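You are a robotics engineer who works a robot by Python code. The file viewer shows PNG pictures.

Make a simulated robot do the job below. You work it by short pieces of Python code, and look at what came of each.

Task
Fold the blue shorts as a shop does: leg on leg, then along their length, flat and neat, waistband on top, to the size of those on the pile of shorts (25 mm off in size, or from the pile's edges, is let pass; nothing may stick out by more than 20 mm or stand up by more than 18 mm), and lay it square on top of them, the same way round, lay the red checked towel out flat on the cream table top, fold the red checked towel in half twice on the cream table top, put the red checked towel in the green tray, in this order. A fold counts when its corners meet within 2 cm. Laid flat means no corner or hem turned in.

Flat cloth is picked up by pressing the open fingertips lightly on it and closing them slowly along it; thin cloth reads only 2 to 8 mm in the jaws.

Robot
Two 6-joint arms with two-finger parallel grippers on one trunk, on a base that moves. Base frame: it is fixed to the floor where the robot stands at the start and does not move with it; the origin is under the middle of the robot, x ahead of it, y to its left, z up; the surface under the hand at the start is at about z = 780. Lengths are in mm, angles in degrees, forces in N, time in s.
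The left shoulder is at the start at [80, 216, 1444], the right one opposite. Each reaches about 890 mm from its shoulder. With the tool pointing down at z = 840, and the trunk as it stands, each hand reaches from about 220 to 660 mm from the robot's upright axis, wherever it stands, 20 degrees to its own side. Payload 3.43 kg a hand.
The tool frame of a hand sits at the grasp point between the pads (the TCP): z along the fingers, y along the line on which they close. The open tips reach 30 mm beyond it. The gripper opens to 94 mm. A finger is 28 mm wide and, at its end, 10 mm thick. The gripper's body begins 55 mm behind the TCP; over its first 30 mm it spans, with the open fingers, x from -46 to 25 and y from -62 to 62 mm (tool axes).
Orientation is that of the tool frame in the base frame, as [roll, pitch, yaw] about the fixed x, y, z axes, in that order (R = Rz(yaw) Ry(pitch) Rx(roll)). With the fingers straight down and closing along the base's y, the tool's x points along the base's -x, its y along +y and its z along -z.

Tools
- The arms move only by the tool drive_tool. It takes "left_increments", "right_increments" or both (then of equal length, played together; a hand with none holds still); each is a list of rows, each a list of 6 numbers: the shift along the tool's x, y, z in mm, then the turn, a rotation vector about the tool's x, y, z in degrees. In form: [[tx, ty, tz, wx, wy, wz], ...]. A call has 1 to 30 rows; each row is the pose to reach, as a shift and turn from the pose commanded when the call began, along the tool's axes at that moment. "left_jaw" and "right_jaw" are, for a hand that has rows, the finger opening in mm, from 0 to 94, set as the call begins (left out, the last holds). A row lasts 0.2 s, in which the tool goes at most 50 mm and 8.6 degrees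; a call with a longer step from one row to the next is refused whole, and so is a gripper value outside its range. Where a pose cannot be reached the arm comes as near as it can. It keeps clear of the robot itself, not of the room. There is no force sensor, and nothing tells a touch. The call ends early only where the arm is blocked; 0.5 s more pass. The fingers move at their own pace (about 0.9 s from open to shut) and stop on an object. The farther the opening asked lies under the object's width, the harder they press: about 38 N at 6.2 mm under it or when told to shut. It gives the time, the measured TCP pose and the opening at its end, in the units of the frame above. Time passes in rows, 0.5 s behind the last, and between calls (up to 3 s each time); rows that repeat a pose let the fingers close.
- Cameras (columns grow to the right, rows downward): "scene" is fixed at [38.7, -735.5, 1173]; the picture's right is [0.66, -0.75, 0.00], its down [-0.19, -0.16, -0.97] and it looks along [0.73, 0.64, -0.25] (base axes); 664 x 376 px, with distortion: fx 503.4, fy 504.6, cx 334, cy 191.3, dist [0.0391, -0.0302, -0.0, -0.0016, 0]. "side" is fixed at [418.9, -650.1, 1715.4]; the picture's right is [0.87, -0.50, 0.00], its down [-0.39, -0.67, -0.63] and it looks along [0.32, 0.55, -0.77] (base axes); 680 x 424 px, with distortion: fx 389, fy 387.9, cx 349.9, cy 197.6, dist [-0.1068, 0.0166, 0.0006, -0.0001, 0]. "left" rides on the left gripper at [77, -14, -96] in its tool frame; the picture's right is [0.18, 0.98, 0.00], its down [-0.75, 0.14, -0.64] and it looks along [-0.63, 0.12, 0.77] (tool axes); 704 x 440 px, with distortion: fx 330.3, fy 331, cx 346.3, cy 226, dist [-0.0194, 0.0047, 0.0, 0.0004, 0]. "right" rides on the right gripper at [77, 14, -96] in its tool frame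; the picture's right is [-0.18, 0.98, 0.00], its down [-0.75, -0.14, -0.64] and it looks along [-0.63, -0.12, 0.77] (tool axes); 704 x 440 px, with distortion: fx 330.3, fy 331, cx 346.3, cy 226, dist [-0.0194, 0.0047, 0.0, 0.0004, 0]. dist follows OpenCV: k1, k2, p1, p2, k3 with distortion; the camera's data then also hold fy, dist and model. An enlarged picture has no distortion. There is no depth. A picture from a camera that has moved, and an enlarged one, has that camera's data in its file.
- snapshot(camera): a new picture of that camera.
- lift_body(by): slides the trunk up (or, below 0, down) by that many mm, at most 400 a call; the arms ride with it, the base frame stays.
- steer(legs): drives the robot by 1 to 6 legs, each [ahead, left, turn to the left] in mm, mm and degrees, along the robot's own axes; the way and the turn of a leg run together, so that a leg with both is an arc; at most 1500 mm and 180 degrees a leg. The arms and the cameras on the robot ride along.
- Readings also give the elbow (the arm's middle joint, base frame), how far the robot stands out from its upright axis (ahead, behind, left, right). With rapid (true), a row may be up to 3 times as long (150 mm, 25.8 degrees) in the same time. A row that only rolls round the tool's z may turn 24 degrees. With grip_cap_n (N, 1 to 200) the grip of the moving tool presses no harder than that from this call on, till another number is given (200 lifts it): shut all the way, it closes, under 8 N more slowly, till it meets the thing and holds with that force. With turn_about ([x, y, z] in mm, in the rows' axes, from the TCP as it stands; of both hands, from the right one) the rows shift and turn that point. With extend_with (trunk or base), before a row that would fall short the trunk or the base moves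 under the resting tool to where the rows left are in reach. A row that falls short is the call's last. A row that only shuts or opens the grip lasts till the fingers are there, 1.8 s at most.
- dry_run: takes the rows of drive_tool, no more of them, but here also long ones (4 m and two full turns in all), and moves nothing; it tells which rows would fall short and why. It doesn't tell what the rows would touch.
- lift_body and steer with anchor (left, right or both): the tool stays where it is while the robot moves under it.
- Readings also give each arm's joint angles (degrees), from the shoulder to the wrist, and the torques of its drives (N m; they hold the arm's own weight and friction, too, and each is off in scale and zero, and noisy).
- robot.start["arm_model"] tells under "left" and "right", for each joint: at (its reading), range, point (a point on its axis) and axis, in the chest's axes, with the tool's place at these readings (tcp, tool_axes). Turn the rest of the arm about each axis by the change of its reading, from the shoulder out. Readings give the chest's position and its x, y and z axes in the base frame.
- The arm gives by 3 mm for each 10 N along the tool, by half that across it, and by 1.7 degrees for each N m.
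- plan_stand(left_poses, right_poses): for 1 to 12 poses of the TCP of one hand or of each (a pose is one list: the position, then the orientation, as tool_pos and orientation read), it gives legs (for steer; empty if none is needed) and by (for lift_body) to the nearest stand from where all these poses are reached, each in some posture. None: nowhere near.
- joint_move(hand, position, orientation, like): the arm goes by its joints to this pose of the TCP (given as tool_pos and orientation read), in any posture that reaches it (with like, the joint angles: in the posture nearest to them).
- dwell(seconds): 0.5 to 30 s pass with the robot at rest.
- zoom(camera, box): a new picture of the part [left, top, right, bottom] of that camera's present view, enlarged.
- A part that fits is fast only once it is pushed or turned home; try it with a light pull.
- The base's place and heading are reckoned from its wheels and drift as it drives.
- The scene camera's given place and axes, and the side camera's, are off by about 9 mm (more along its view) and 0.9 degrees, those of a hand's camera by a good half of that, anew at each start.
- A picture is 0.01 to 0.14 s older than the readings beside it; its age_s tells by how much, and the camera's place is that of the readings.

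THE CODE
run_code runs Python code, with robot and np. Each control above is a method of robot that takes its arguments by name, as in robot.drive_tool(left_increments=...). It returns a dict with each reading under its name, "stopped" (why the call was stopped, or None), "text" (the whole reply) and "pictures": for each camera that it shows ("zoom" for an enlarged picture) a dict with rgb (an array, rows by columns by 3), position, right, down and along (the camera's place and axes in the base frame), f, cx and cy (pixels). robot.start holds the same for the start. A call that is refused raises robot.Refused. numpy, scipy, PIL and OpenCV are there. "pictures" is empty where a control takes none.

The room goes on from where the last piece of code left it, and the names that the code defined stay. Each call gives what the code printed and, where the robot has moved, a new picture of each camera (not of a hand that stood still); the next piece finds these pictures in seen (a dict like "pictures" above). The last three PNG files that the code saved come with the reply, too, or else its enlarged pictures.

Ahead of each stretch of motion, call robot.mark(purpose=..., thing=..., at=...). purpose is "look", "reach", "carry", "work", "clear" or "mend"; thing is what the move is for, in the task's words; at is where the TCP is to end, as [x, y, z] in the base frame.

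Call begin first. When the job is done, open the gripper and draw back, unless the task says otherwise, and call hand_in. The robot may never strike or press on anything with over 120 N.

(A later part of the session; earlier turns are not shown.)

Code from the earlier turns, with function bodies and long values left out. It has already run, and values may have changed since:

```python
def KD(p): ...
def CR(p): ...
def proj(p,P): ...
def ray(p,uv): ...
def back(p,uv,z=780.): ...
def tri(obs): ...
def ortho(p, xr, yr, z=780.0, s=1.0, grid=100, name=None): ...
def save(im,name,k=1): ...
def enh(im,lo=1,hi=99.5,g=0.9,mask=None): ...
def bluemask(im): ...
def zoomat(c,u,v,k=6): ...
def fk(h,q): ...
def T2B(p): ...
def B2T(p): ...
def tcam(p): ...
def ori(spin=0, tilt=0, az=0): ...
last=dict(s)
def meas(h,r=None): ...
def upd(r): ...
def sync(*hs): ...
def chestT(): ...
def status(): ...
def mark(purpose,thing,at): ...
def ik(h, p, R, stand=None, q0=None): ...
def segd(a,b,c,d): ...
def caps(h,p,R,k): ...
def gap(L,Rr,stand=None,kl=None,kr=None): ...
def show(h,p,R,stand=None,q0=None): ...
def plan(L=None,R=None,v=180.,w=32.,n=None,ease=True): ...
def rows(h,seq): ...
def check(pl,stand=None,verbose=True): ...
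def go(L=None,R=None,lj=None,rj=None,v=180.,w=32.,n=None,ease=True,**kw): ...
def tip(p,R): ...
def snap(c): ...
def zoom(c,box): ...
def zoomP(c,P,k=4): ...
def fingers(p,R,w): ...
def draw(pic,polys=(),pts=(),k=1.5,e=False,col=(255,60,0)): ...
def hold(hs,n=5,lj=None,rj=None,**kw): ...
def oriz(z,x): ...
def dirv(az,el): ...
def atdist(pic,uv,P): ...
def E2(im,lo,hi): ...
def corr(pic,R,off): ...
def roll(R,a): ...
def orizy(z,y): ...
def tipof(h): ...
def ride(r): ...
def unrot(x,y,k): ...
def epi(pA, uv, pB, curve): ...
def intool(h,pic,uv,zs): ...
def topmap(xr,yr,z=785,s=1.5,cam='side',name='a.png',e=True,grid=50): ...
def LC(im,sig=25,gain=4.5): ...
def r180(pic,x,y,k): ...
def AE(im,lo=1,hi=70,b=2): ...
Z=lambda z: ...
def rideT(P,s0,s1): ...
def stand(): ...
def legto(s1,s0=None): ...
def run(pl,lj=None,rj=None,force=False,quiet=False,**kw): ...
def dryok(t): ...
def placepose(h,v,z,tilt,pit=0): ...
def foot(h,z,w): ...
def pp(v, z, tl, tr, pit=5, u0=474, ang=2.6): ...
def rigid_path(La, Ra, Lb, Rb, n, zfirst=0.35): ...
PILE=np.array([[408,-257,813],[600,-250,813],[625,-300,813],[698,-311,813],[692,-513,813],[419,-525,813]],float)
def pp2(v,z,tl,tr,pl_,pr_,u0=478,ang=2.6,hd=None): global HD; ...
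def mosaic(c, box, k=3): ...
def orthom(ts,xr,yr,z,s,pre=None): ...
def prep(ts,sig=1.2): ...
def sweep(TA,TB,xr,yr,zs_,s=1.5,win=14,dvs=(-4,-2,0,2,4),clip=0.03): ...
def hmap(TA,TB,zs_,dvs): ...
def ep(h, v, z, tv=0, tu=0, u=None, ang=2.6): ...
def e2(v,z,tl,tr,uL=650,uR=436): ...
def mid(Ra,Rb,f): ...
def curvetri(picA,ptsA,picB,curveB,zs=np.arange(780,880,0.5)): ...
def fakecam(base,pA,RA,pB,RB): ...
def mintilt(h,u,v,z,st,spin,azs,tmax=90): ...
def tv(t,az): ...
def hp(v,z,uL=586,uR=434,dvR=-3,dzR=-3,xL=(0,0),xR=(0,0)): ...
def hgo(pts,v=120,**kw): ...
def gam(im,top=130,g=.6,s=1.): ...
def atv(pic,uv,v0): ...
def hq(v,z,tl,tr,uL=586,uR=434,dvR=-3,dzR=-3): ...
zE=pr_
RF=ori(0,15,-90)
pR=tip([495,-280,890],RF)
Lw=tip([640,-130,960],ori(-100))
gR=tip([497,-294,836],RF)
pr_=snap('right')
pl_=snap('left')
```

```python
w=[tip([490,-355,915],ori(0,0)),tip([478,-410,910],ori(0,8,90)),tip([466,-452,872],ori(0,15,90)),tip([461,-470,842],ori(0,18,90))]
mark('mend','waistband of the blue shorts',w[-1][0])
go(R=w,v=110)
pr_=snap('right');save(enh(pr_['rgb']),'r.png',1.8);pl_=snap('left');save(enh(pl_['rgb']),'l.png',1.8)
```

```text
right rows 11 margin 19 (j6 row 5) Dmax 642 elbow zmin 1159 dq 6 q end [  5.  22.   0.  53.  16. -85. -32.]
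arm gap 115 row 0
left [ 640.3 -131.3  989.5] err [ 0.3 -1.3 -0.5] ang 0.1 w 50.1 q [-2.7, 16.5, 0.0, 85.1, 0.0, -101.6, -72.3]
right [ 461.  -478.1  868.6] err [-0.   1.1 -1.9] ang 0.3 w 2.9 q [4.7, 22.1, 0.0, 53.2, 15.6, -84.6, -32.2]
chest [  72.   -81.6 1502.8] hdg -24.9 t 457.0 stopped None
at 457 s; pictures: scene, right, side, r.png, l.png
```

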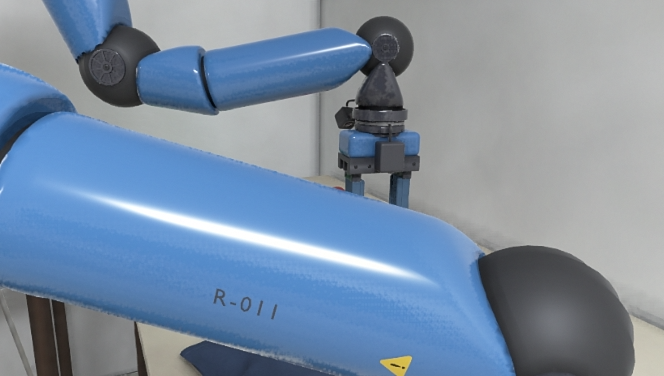

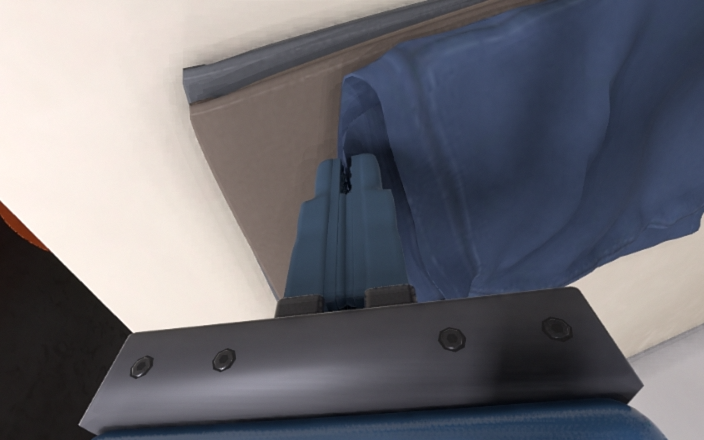

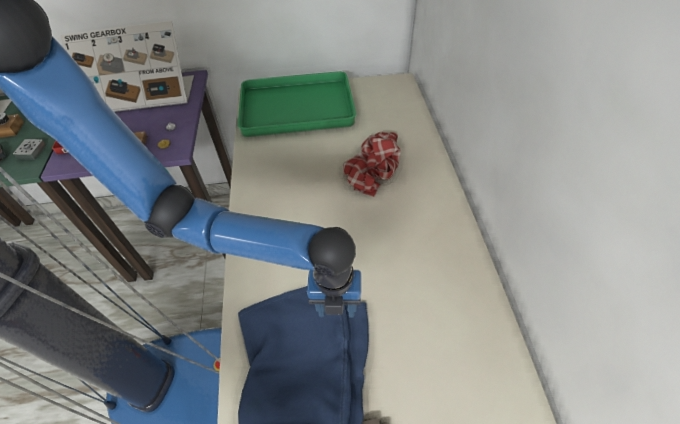

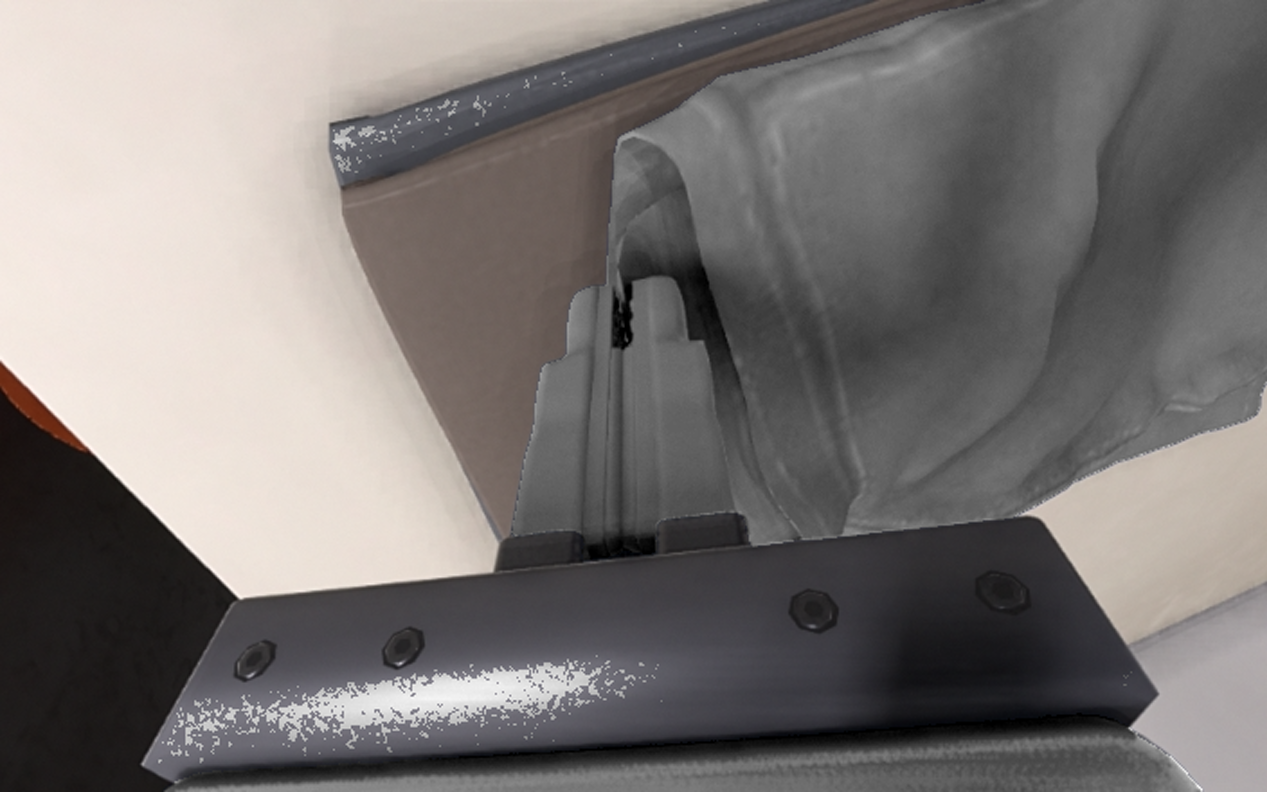

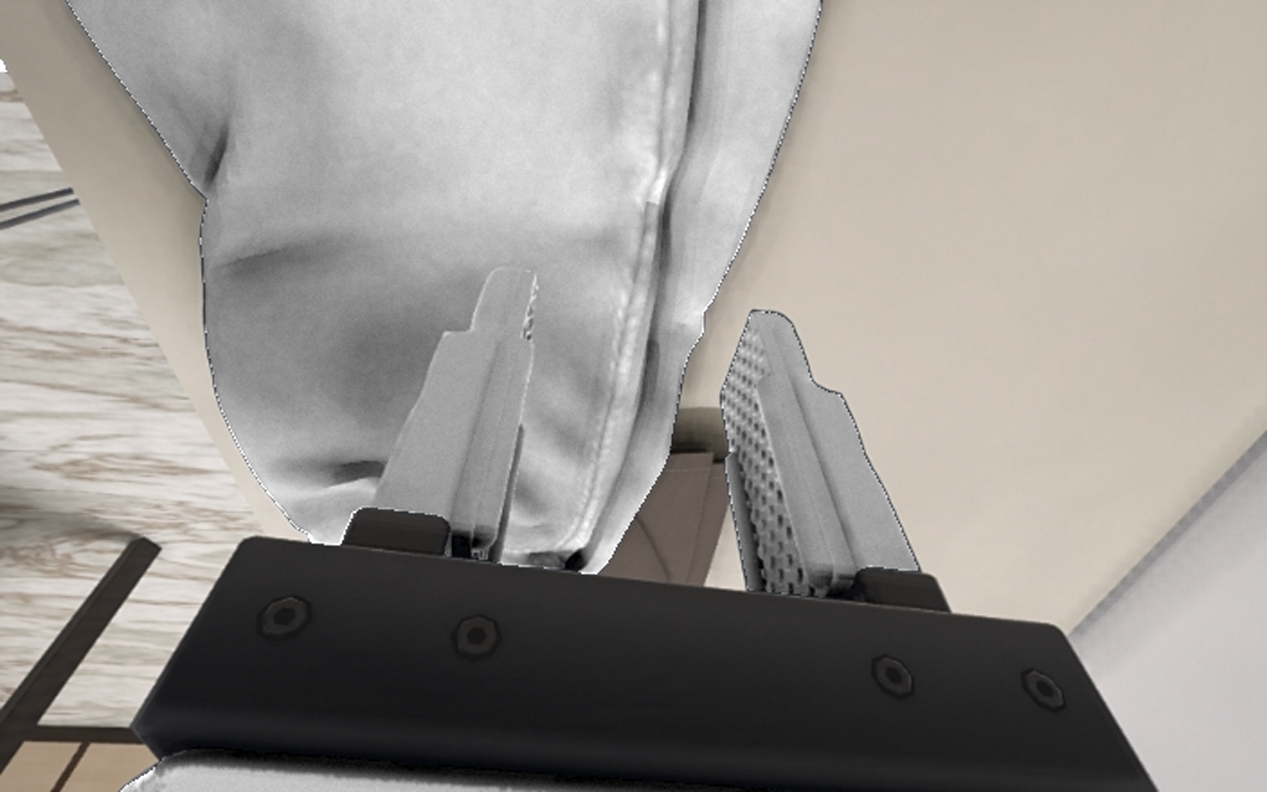

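```python
ST=(110,-170,1452,-33)
mark('mend','waistband of the blue shorts',[620,-420,950])
r=upd(robot.steer(legs=[legto(ST)],anchor='right'));print(r['stopped'])
r=upd(robot.lift_body(by=-50,anchor='both'));sync();status()
Lw=tip([610,-450,925],ori(-95))
go(L=[Lw],v=140)
pl_=snap('left');save(draw(pl_,[PILE],k=1.8,e=True),'l.png')
zz=topmap((380,760),(-380,140),z=795,s=2.2,name='a.png')
```

```text
None
left [ 666.7 -296.5  989.5] err [0. 0. 0.] ang 0.0 w 50.1 q [-2.7, 17.9, 0.0, 92.5, 0.0, -110.3, -72.3]
right [ 461.7 -477.1  870.4] err [0. 0. 0.] ang 0.0 w 2.9 q [-12.8, 11.7, 0.0, 77.6, 17.0, -95.3, -19.3]
chest [ 111.8 -168.5 1452.1] hdg -32.9 t 461.8 stopped None
left rows 7 margin 5 (j6 row 0) Dmax 600 elbow zmin 1120 dq 6 q end [-20.  28.   0.  70.  -0. -98. -42.]
arm gap 43 row 6
left [ 608.8 -453.1  955. ] err [-1.2 -3.1  0. ] ang 0.4 w 50.1 q [-20.4, 28.5, 0.0, 69.4, -0.3, -98.1, -41.9]
right [ 461.9 -477.1  870.1] err [ 0.1 -0.1 -0.3] ang 0.0 w 2.9 q [-12.8, 11.8, 0.0, 77.5, 17.0, -95.2, -19.3]
chest [ 111.7 -168.4 1452.1] hdg -32.9 t 463.7 stopped None
at 464 s; pictures: scene, left, side, l.png, a.png
```

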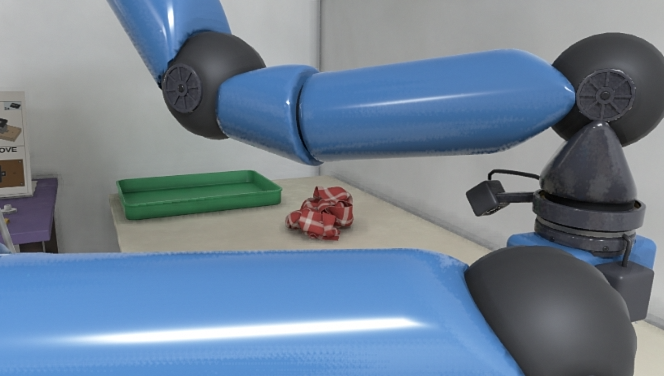

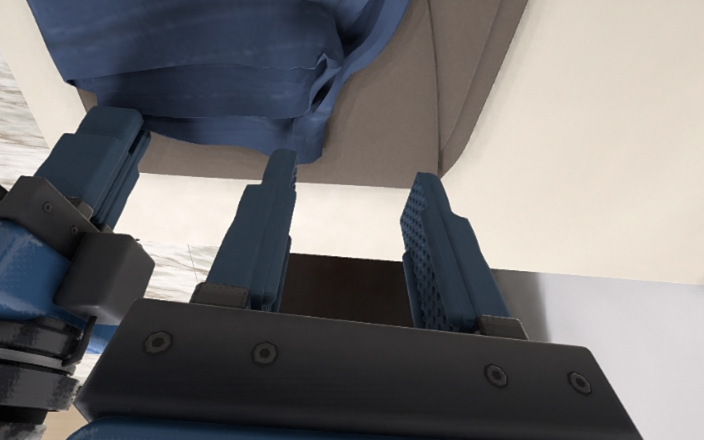

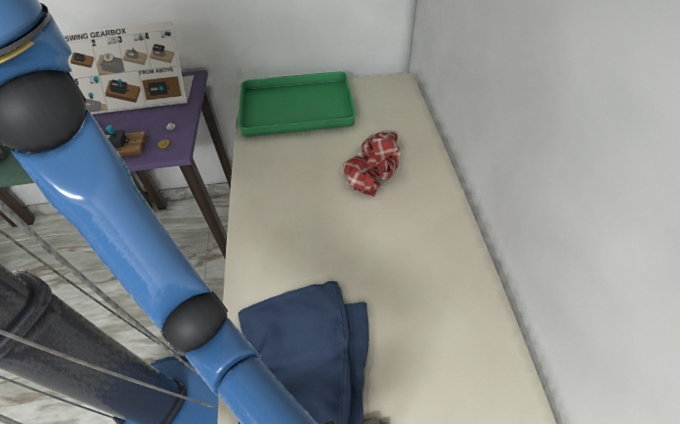

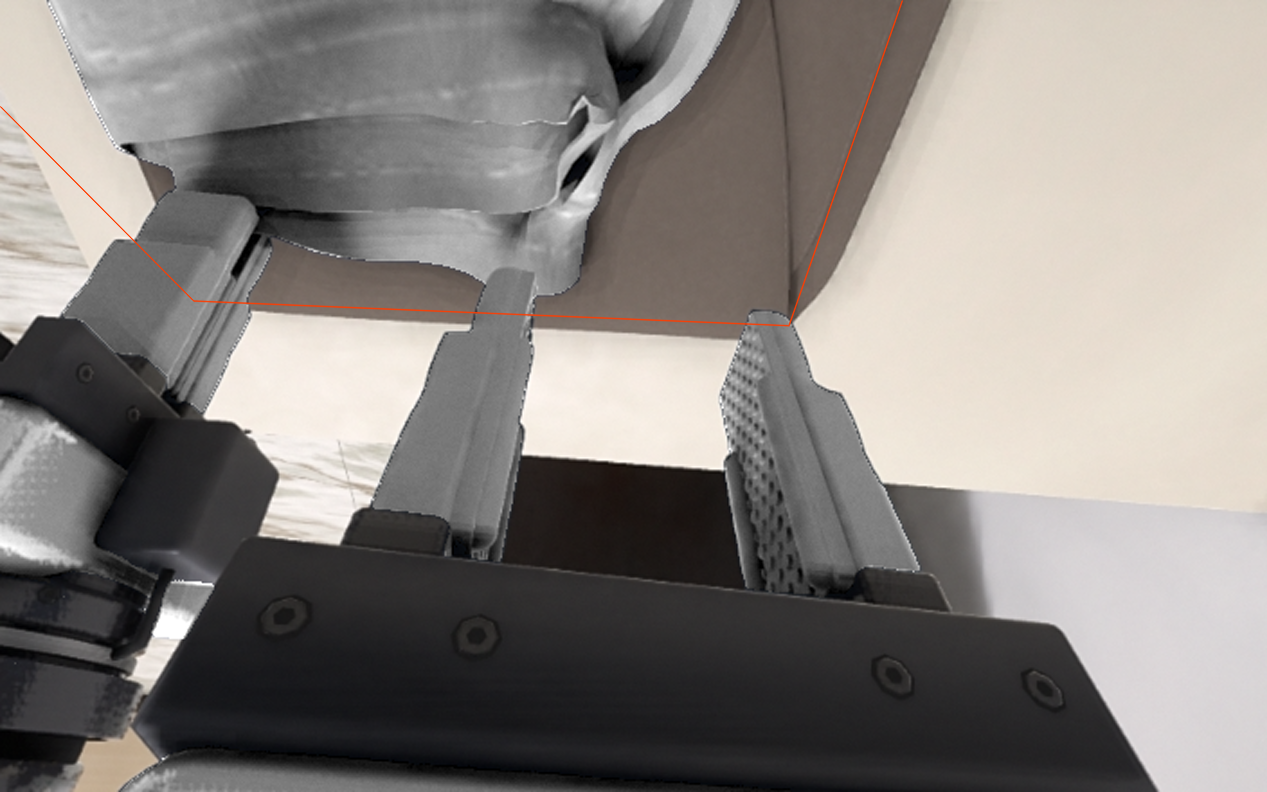

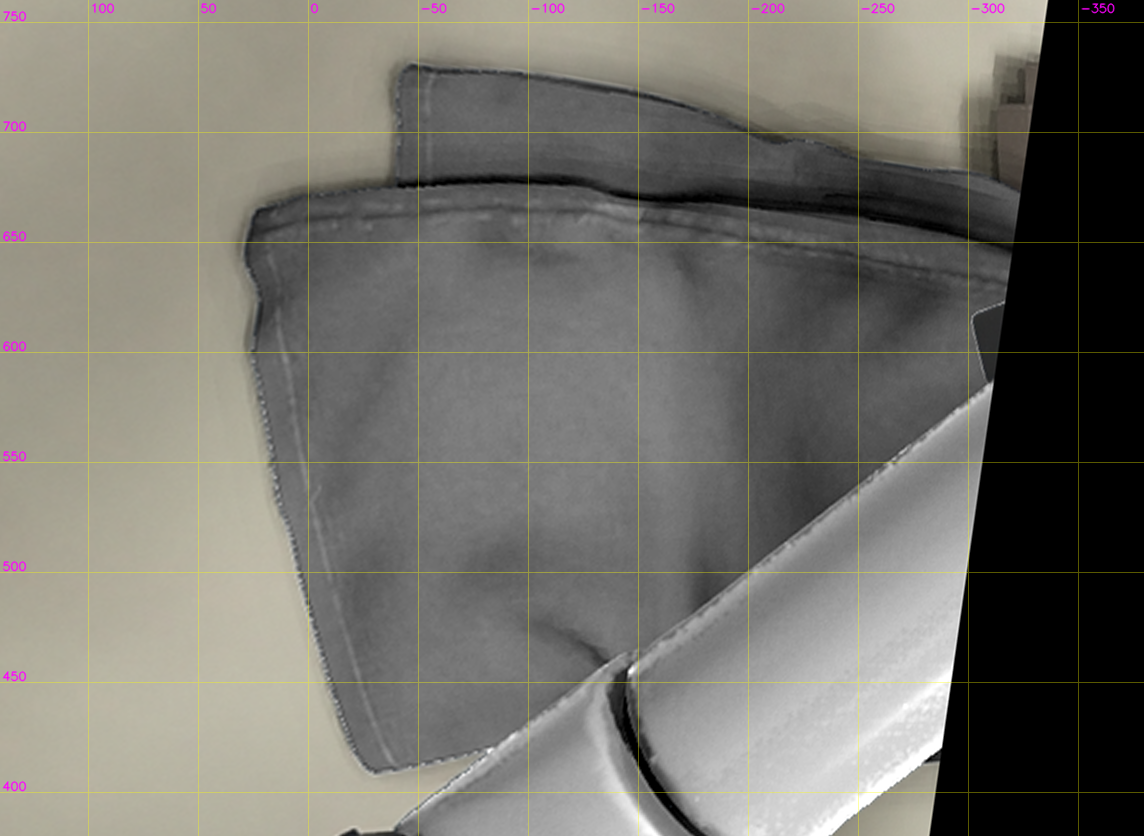

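```python
zG=pl_
z1=zoom('left',[215,10,395,180]); save(enh(z1['rgb']),'a.png',2.2)
for nm,uv in (('backB near',(118,145)),('backB mid',(400,115)),('backB far',(570,122)),('B corner',(612,112)),('frontB mid',(400,210)),('frontB far',(550,205)),('A mid',(400,262)),('A far',(575,292)),('B base',(600,25))):
    print(nm,[back(pl_,np.array(uv)/1.8,z).round() for z in (820,835,850,865)])
```

```text
backB near [array([ 420., -455.,  820.]), array([ 432., -450.,  835.]), array([ 443., -445.,  850.]), array([ 455., -439.,  865.])]
backB mid [array([ 526., -436.,  820.]), array([ 531., -432.,  835.]), array([ 536., -428.,  850.]), array([ 541., -424.,  865.])]
backB far [array([ 588., -433.,  820.]), array([ 588., -429.,  835.]), array([ 589., -425.,  850.]), array([ 590., -421.,  865.])]
B corner [array([ 602., -428.,  820.]), array([ 602., -424.,  835.]), array([ 602., -421.,  850.]), array([ 602., -417.,  865.])]
frontB mid [array([ 522., -471.,  820.]), array([ 527., -465.,  835.]), array([ 532., -459.,  850.]), array([ 537., -452.,  865.])]
frontB far [array([ 581., -464.,  820.]), array([ 582., -458.,  835.]), array([ 583., -452.,  850.]), array([ 585., -446.,  865.])]
A mid [array([ 519., -494.,  820.]), array([ 524., -486.,  835.]), array([ 529., -478.,  850.]), array([ 535., -470.,  865.])]
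A far [array([ 592., -501.,  820.]), array([ 593., -493.,  835.]), array([ 593., -485.,  850.]), array([ 594., -476.,  865.])]
B base [array([ 596., -402.,  820.]), array([ 597., -400.,  835.]), array([ 597., -398.,  850.]), array([ 597., -396.,  865.])]
at 464 s; pictures: a.png
```

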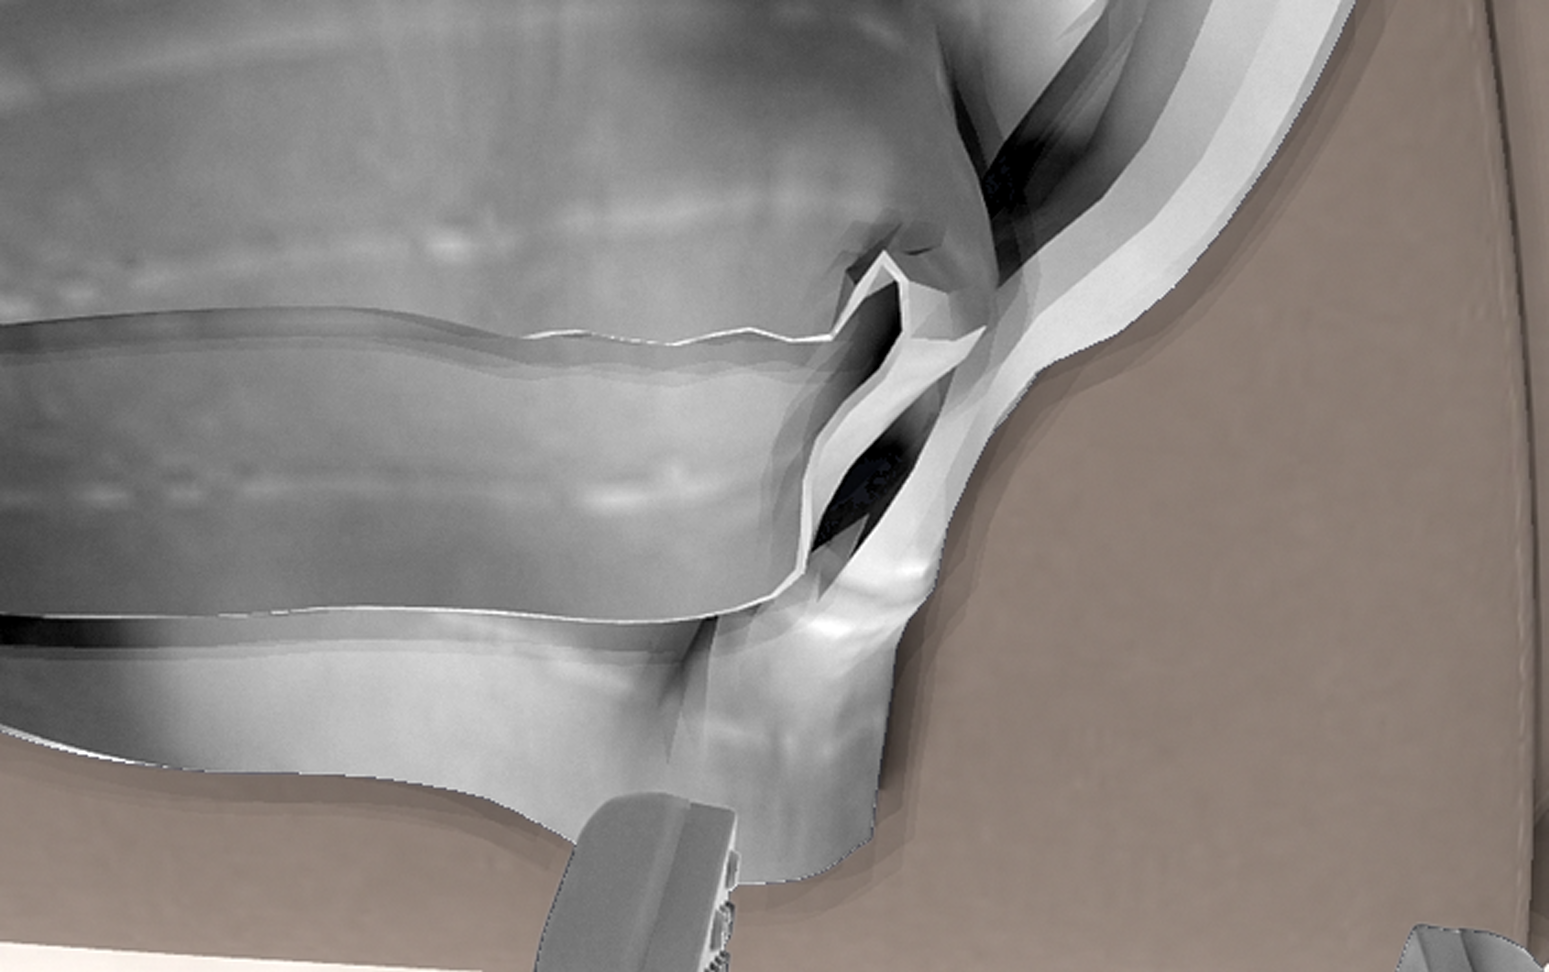

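```python
Lw=tip([598,-415,885],ori(-90))
go(L=[Lw],lj=42,v=100)
pl_=snap('left');z2=zoom('left',[250,60,450,220]); save(enh(z2['rgb']),'a.png',2.2);save(draw(pl_,fingers(*tip([598,-412,843],ori(-90)),42),k=1.8,e=True),'l.png')
```

```text
left rows 4 margin 17 (j6 row 0) Dmax 598 elbow zmin 1130 dq 2 q end [-19.  22.   0.  73.  -0. -95. -38.]
arm gap 29 row 3
left [ 598.1 -416.   913.9] err [ 0.1 -1.  -1.1] ang 0.2 w 41.9 q [-18.8, 22.1, 0.0, 72.5, 0.2, -94.7, -38.4]
right [ 461.9 -477.3  870. ] err [ 0.2 -0.2 -0.4] ang 0.0 w 2.9 q [-12.8, 11.8, 0.0, 77.5, 17.0, -95.2, -19.4]
chest [ 111.7 -168.7 1452.1] hdg -32.9 t 465.0 stopped None
at 465 s; pictures: scene, left, side, a.png, l.png
```

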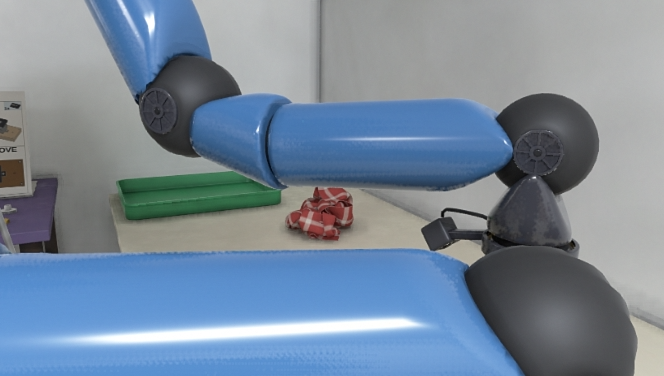

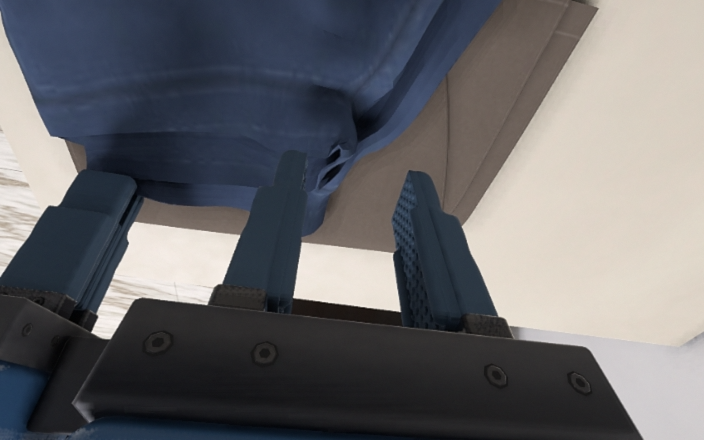

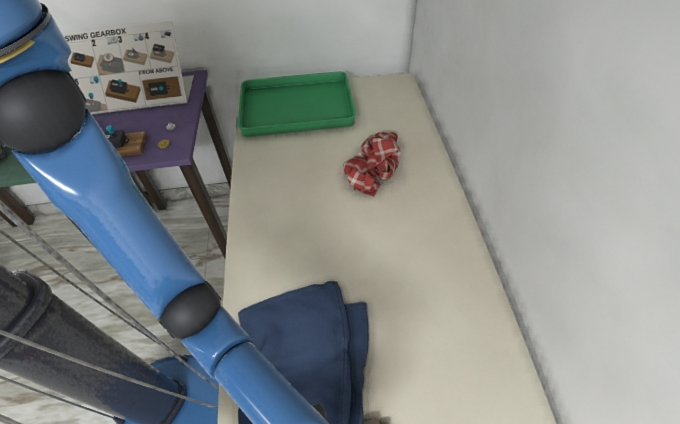

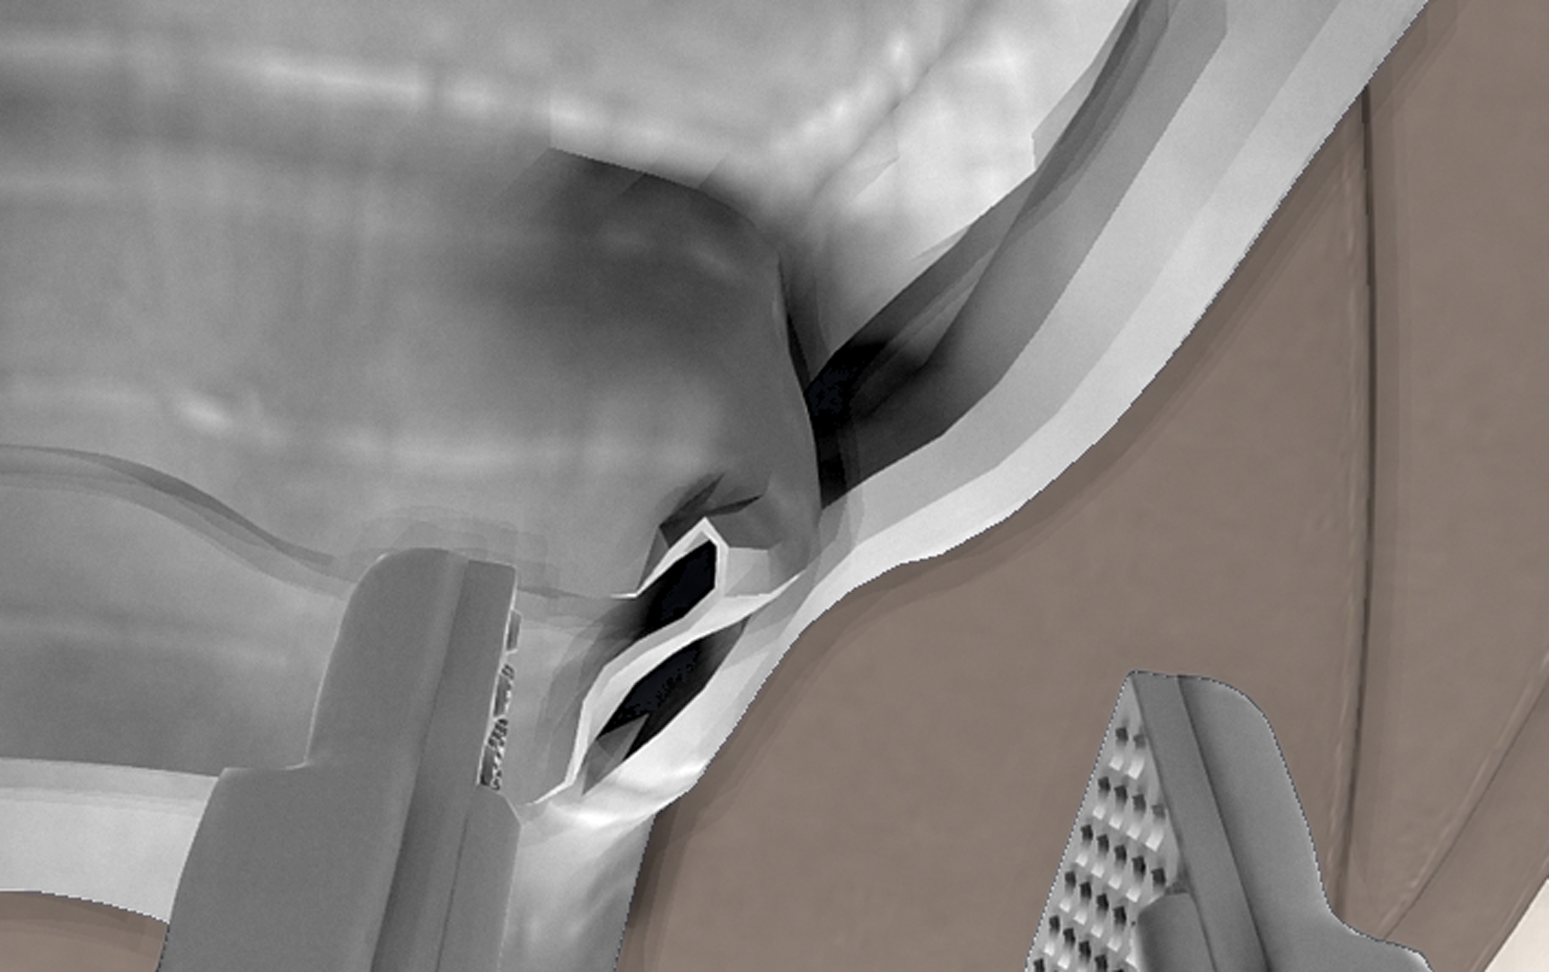

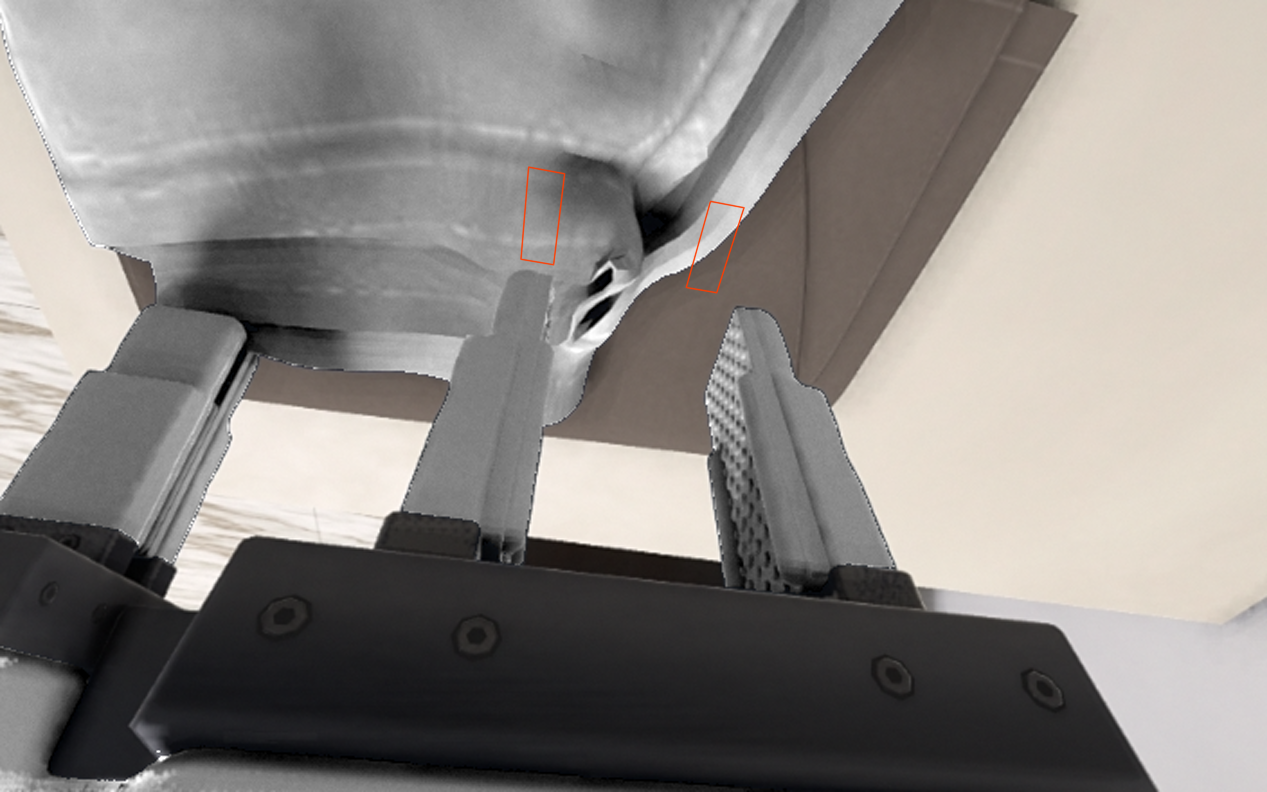

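```python
for nm,a,b in (('peak',(885,253),(707,519)),('corner',(985,325),(805,572)),('backB',(832,338),(637,596)),('frontB',(805,575),(568,785)),('Anotch',(935,590),(695,785)),('A bend',(1040,372),(895,568))):
    print(nm,tri([(z1,np.array(a)/2.2),(z2,np.array(b)/2.2)]))
print(tri([(zG,(118/1.8,145/1.8)),(pl_,(93/1.8,245/1.8))]),tri([(zG,(575/1.8,290/1.8)),(pl_,(575/1.8,410/1.8))]))
```

```text
peak (array([ 593.3, -415.9,  855.2]), [0.1, 0.1])
corner (array([ 603.4, -423.2,  847.3]), [0.1, 0.1])
backB (array([ 588.6, -423.7,  856.1]), [0.0, 0.0])
frontB (array([ 585.6, -451.1,  845.5]), [0.2, 0.2])
Anotch (array([ 599.4, -455.8,  834.6]), [0.8, 0.8])
A bend (array([ 612. , -430. ,  832.3]), [2.3, 2.3])
(array([ 431.9, -449.8,  835.5]), [0.1, 0.1]) (array([ 592.5, -496.3,  827.4]), [0.2, 0.2])
at 465 s; pictures: none, as the robot has not moved
```

```python
RL=ori(-90)
mark('mend','waistband of the blue shorts',tip([591,-470,850],RL)[0])
go(L=[tip([593,-411,837],RL)],v=70,quiet=True)
run({'left':[tip([593-d,-411,837],RL) for d in (0,1,3,4,4)]},lj=0)
assert last['left_width']>1
go(L=[tip([590,-422,856],RL),tip([592,-468,853],RL)],v=60)
pl_=snap('left');save(draw(pl_,[PILE],k=1.8,e=True),'l.png')
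zz=topmap((380,760),(-380,140),z=795,s=2.2,name='a.png')
pr_=snap('right');save(enh(pr_['rgb']),'r.png',1.8)
```

```text
left rows 5 margin 28 (j6 row 3) Dmax 614 elbow zmin 1128 dq 1 q end [-19.  21.   0.  65.  -0. -87. -38.]
arm gap 18 row 3
left [ 588.8 -413.1  864.9] err [-0.2 -2.1 -2.1] ang 0.2 w 3.1 q [-19.3, 21.5, 0.0, 64.7, 0.1, -86.3, -37.8]
right [ 461.9 -477.2  870. ] err [ 0.2 -0.1 -0.4] ang 0.0 w 2.9 q [-12.8, 11.8, 0.0, 77.5, 17.0, -95.2, -19.4]
chest [ 111.7 -168.5 1452.1] hdg -32.9 t 468.2 stopped None
left rows 7 margin 26 (j6 row 1) Dmax 642 elbow zmin 1128 dq 4 q end [-23.  31.   0.  53.  -0. -84. -34.]
arm gap 10 row 6
left [ 591.4 -469.4  882.7] err [-0.6 -1.4 -0.3] ang 0.2 w 3.1 q [-23.0, 30.9, 0.0, 52.4, -0.2, -83.3, -34.0]
right [ 461.8 -477.3  870.1] err [ 0.1 -0.3 -0.3] ang 0.1 w 2.9 q [-12.8, 11.8, 0.0, 77.5, 17.0, -95.2, -19.4]
chest [ 111.7 -168.7 1452.1] hdg -32.9 t 469.9 stopped None
at 470 s; pictures: scene, left, side, l.png, a.png, r.png
```

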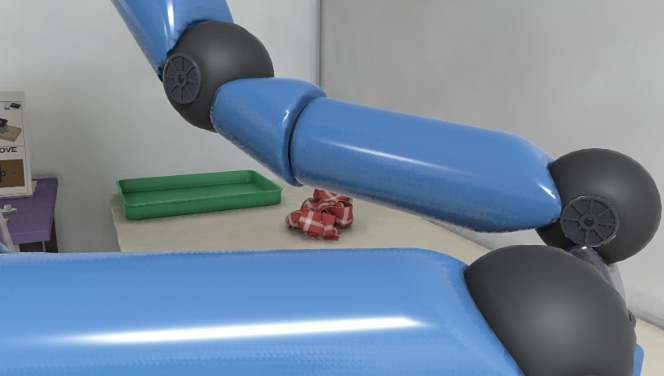

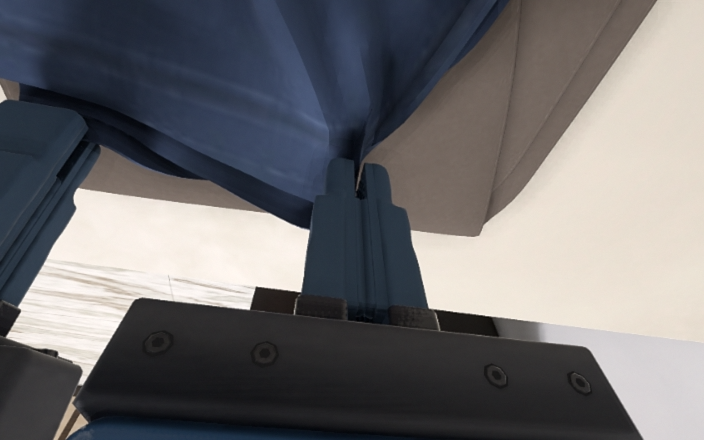

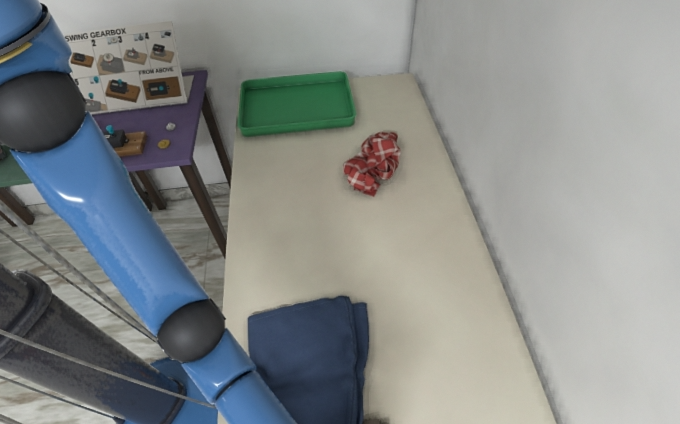

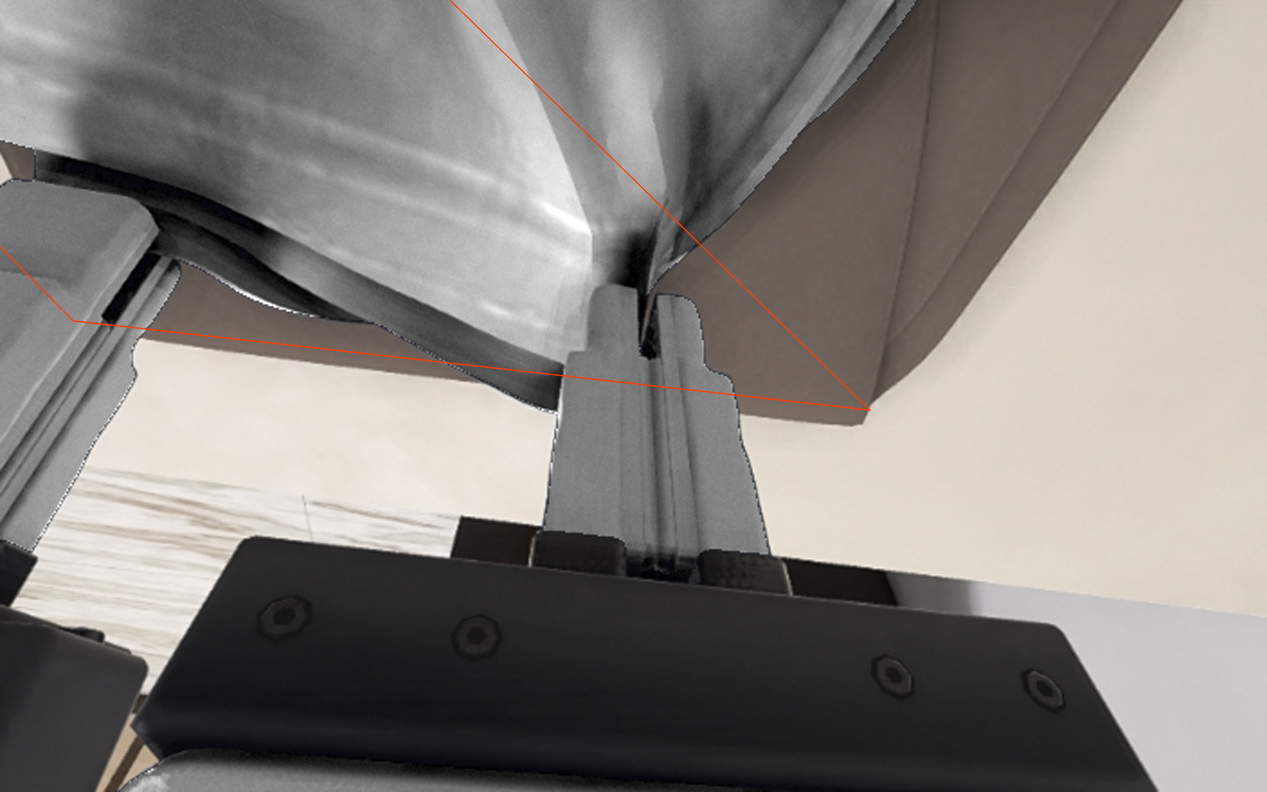

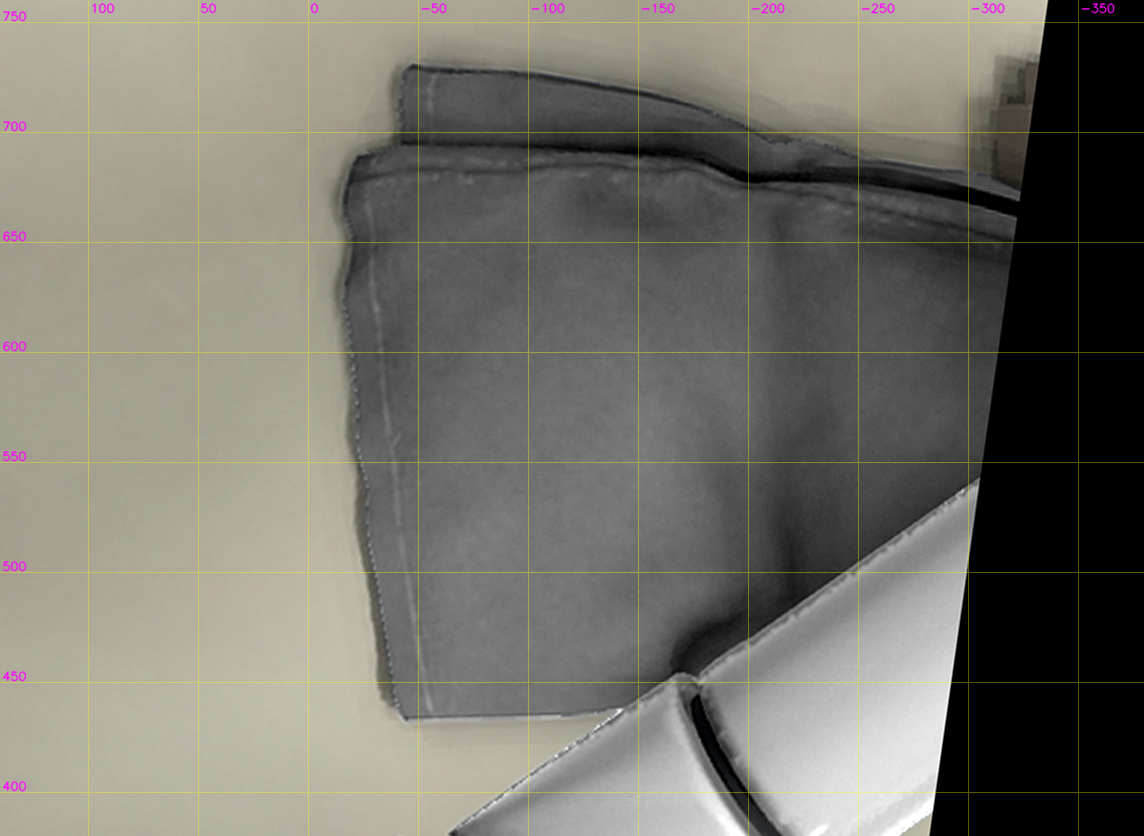

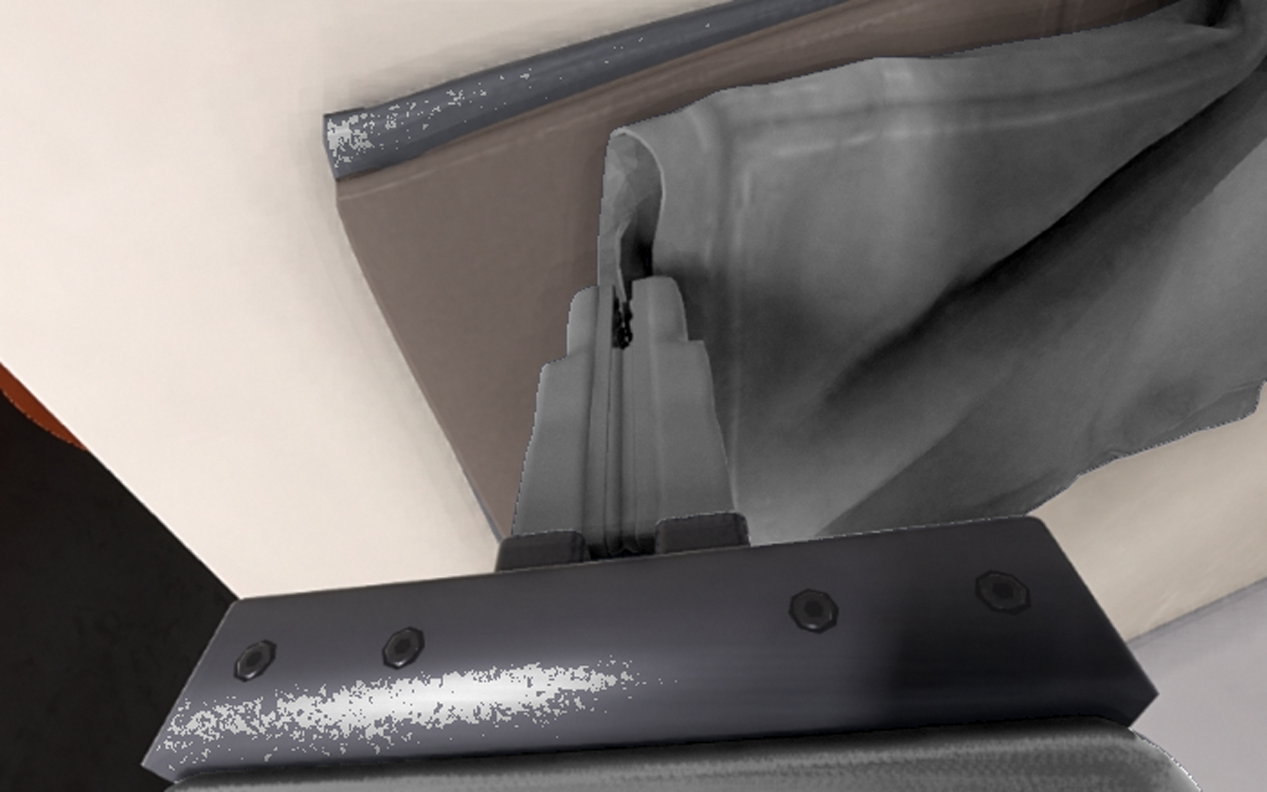

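```python
status()
print(tipof('left'), tipof('right'))
p=snap('side'); save(p['rgb'],'s.png',2)
topmap((350,800),(-620,50),800,2,name='t.png')
```

```text
left [ 591.4 -469.4  882.7] err [-0.6 -1.4 -0.3] ang 0.2 w 3.1 q [-23.0, 30.9, 0.0, 52.4, -0.2, -83.3, -34.0]
right [ 461.8 -477.3  870.1] err [ 0.1 -0.3 -0.3] ang 0.1 w 2.9 q [-12.8, 11.8, 0.0, 77.5, 17.0, -95.2, -19.4]
chest [ 111.7 -168.7 1452.1] hdg -32.9 t 469.9 stopped None
[ 592. -468.  853.] [ 461.8 -467.8  841.9]
at 470 s; pictures: s.png, t.png
```

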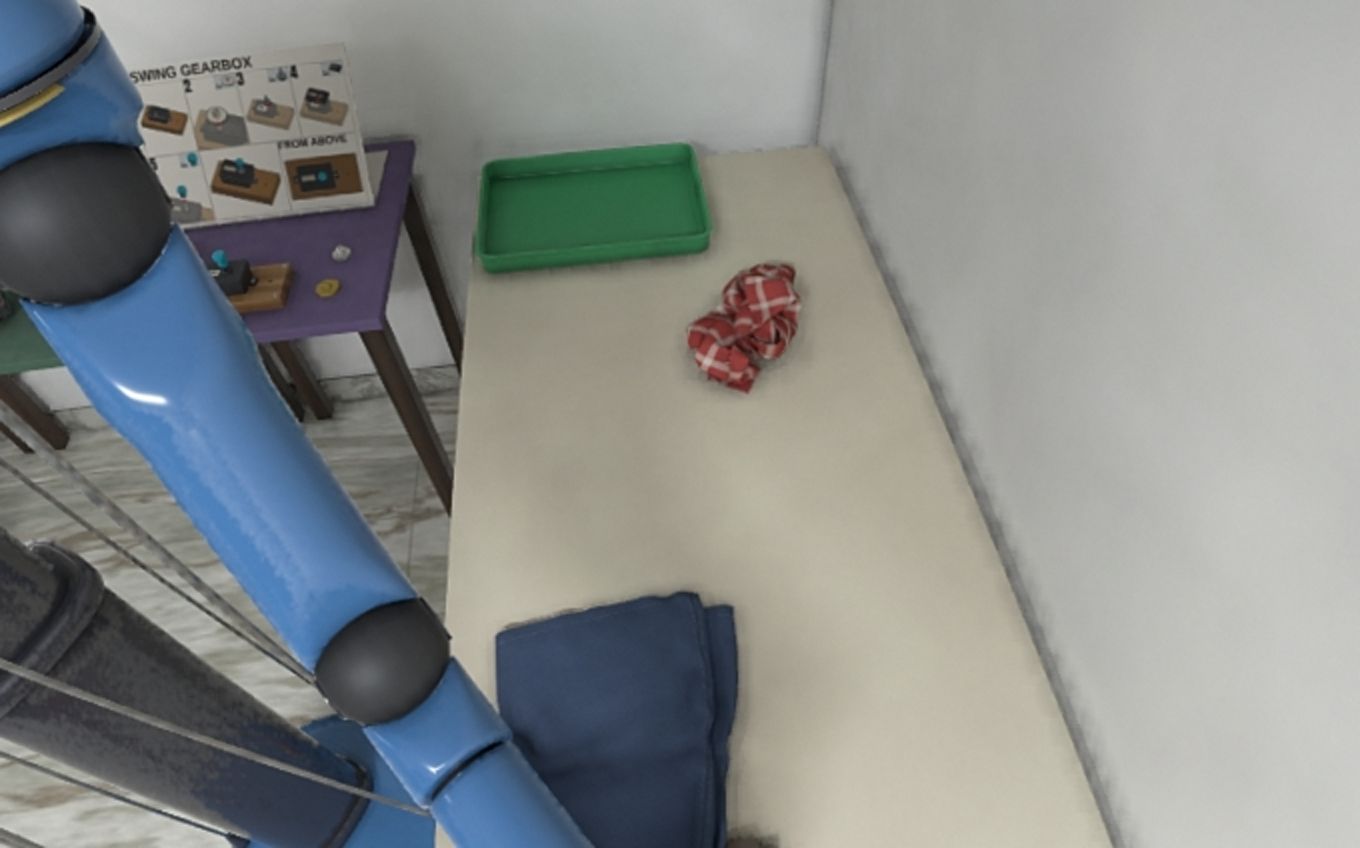

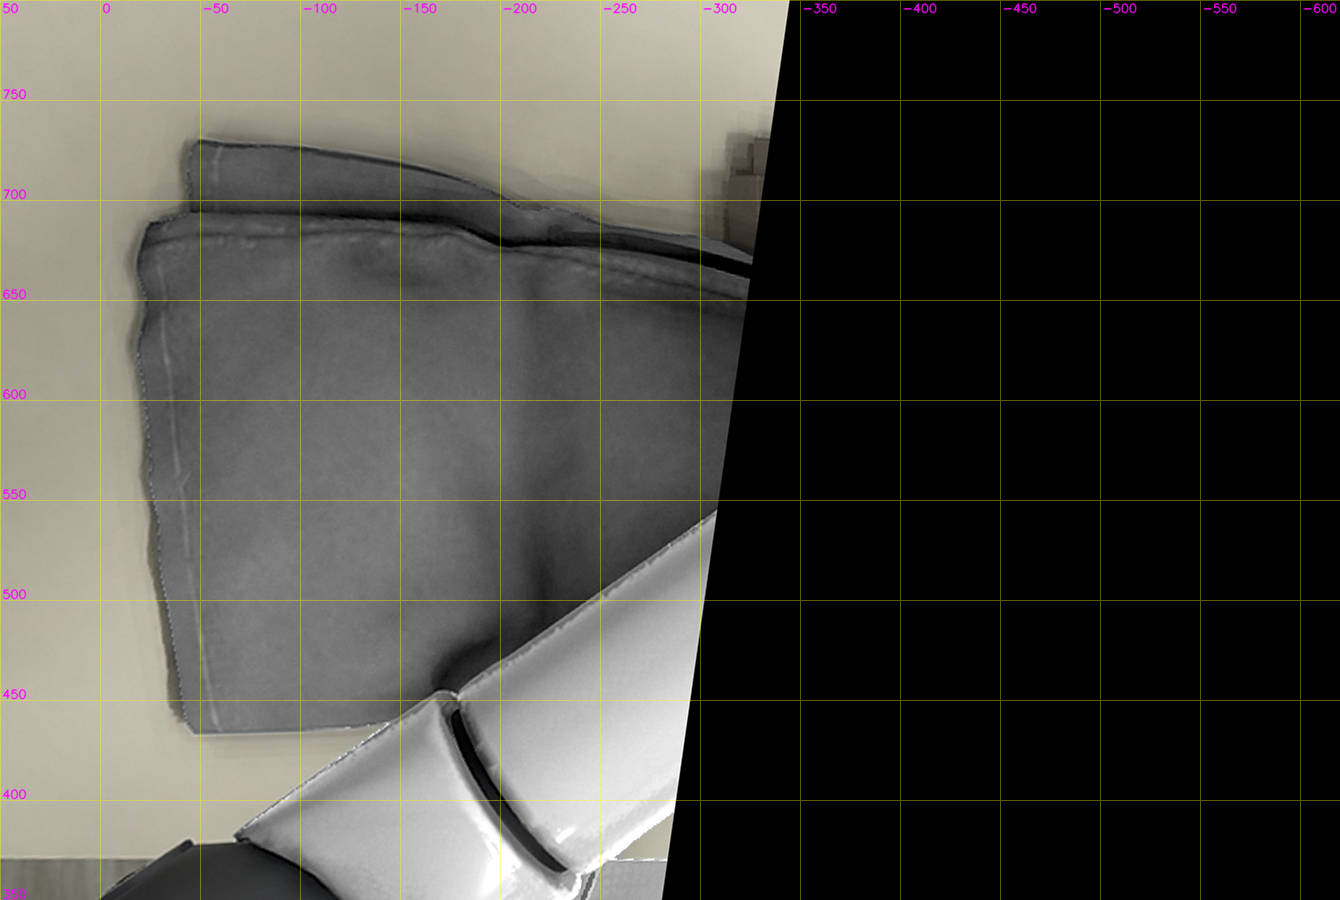

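```python
pl_=snap('left');pr_=snap('right')
save(gam(pl_['rgb']),'l.png',2);save(gam(pr_['rgb']),'r.png',2)
```

```text
at 470 s; pictures: l.png, r.png
```

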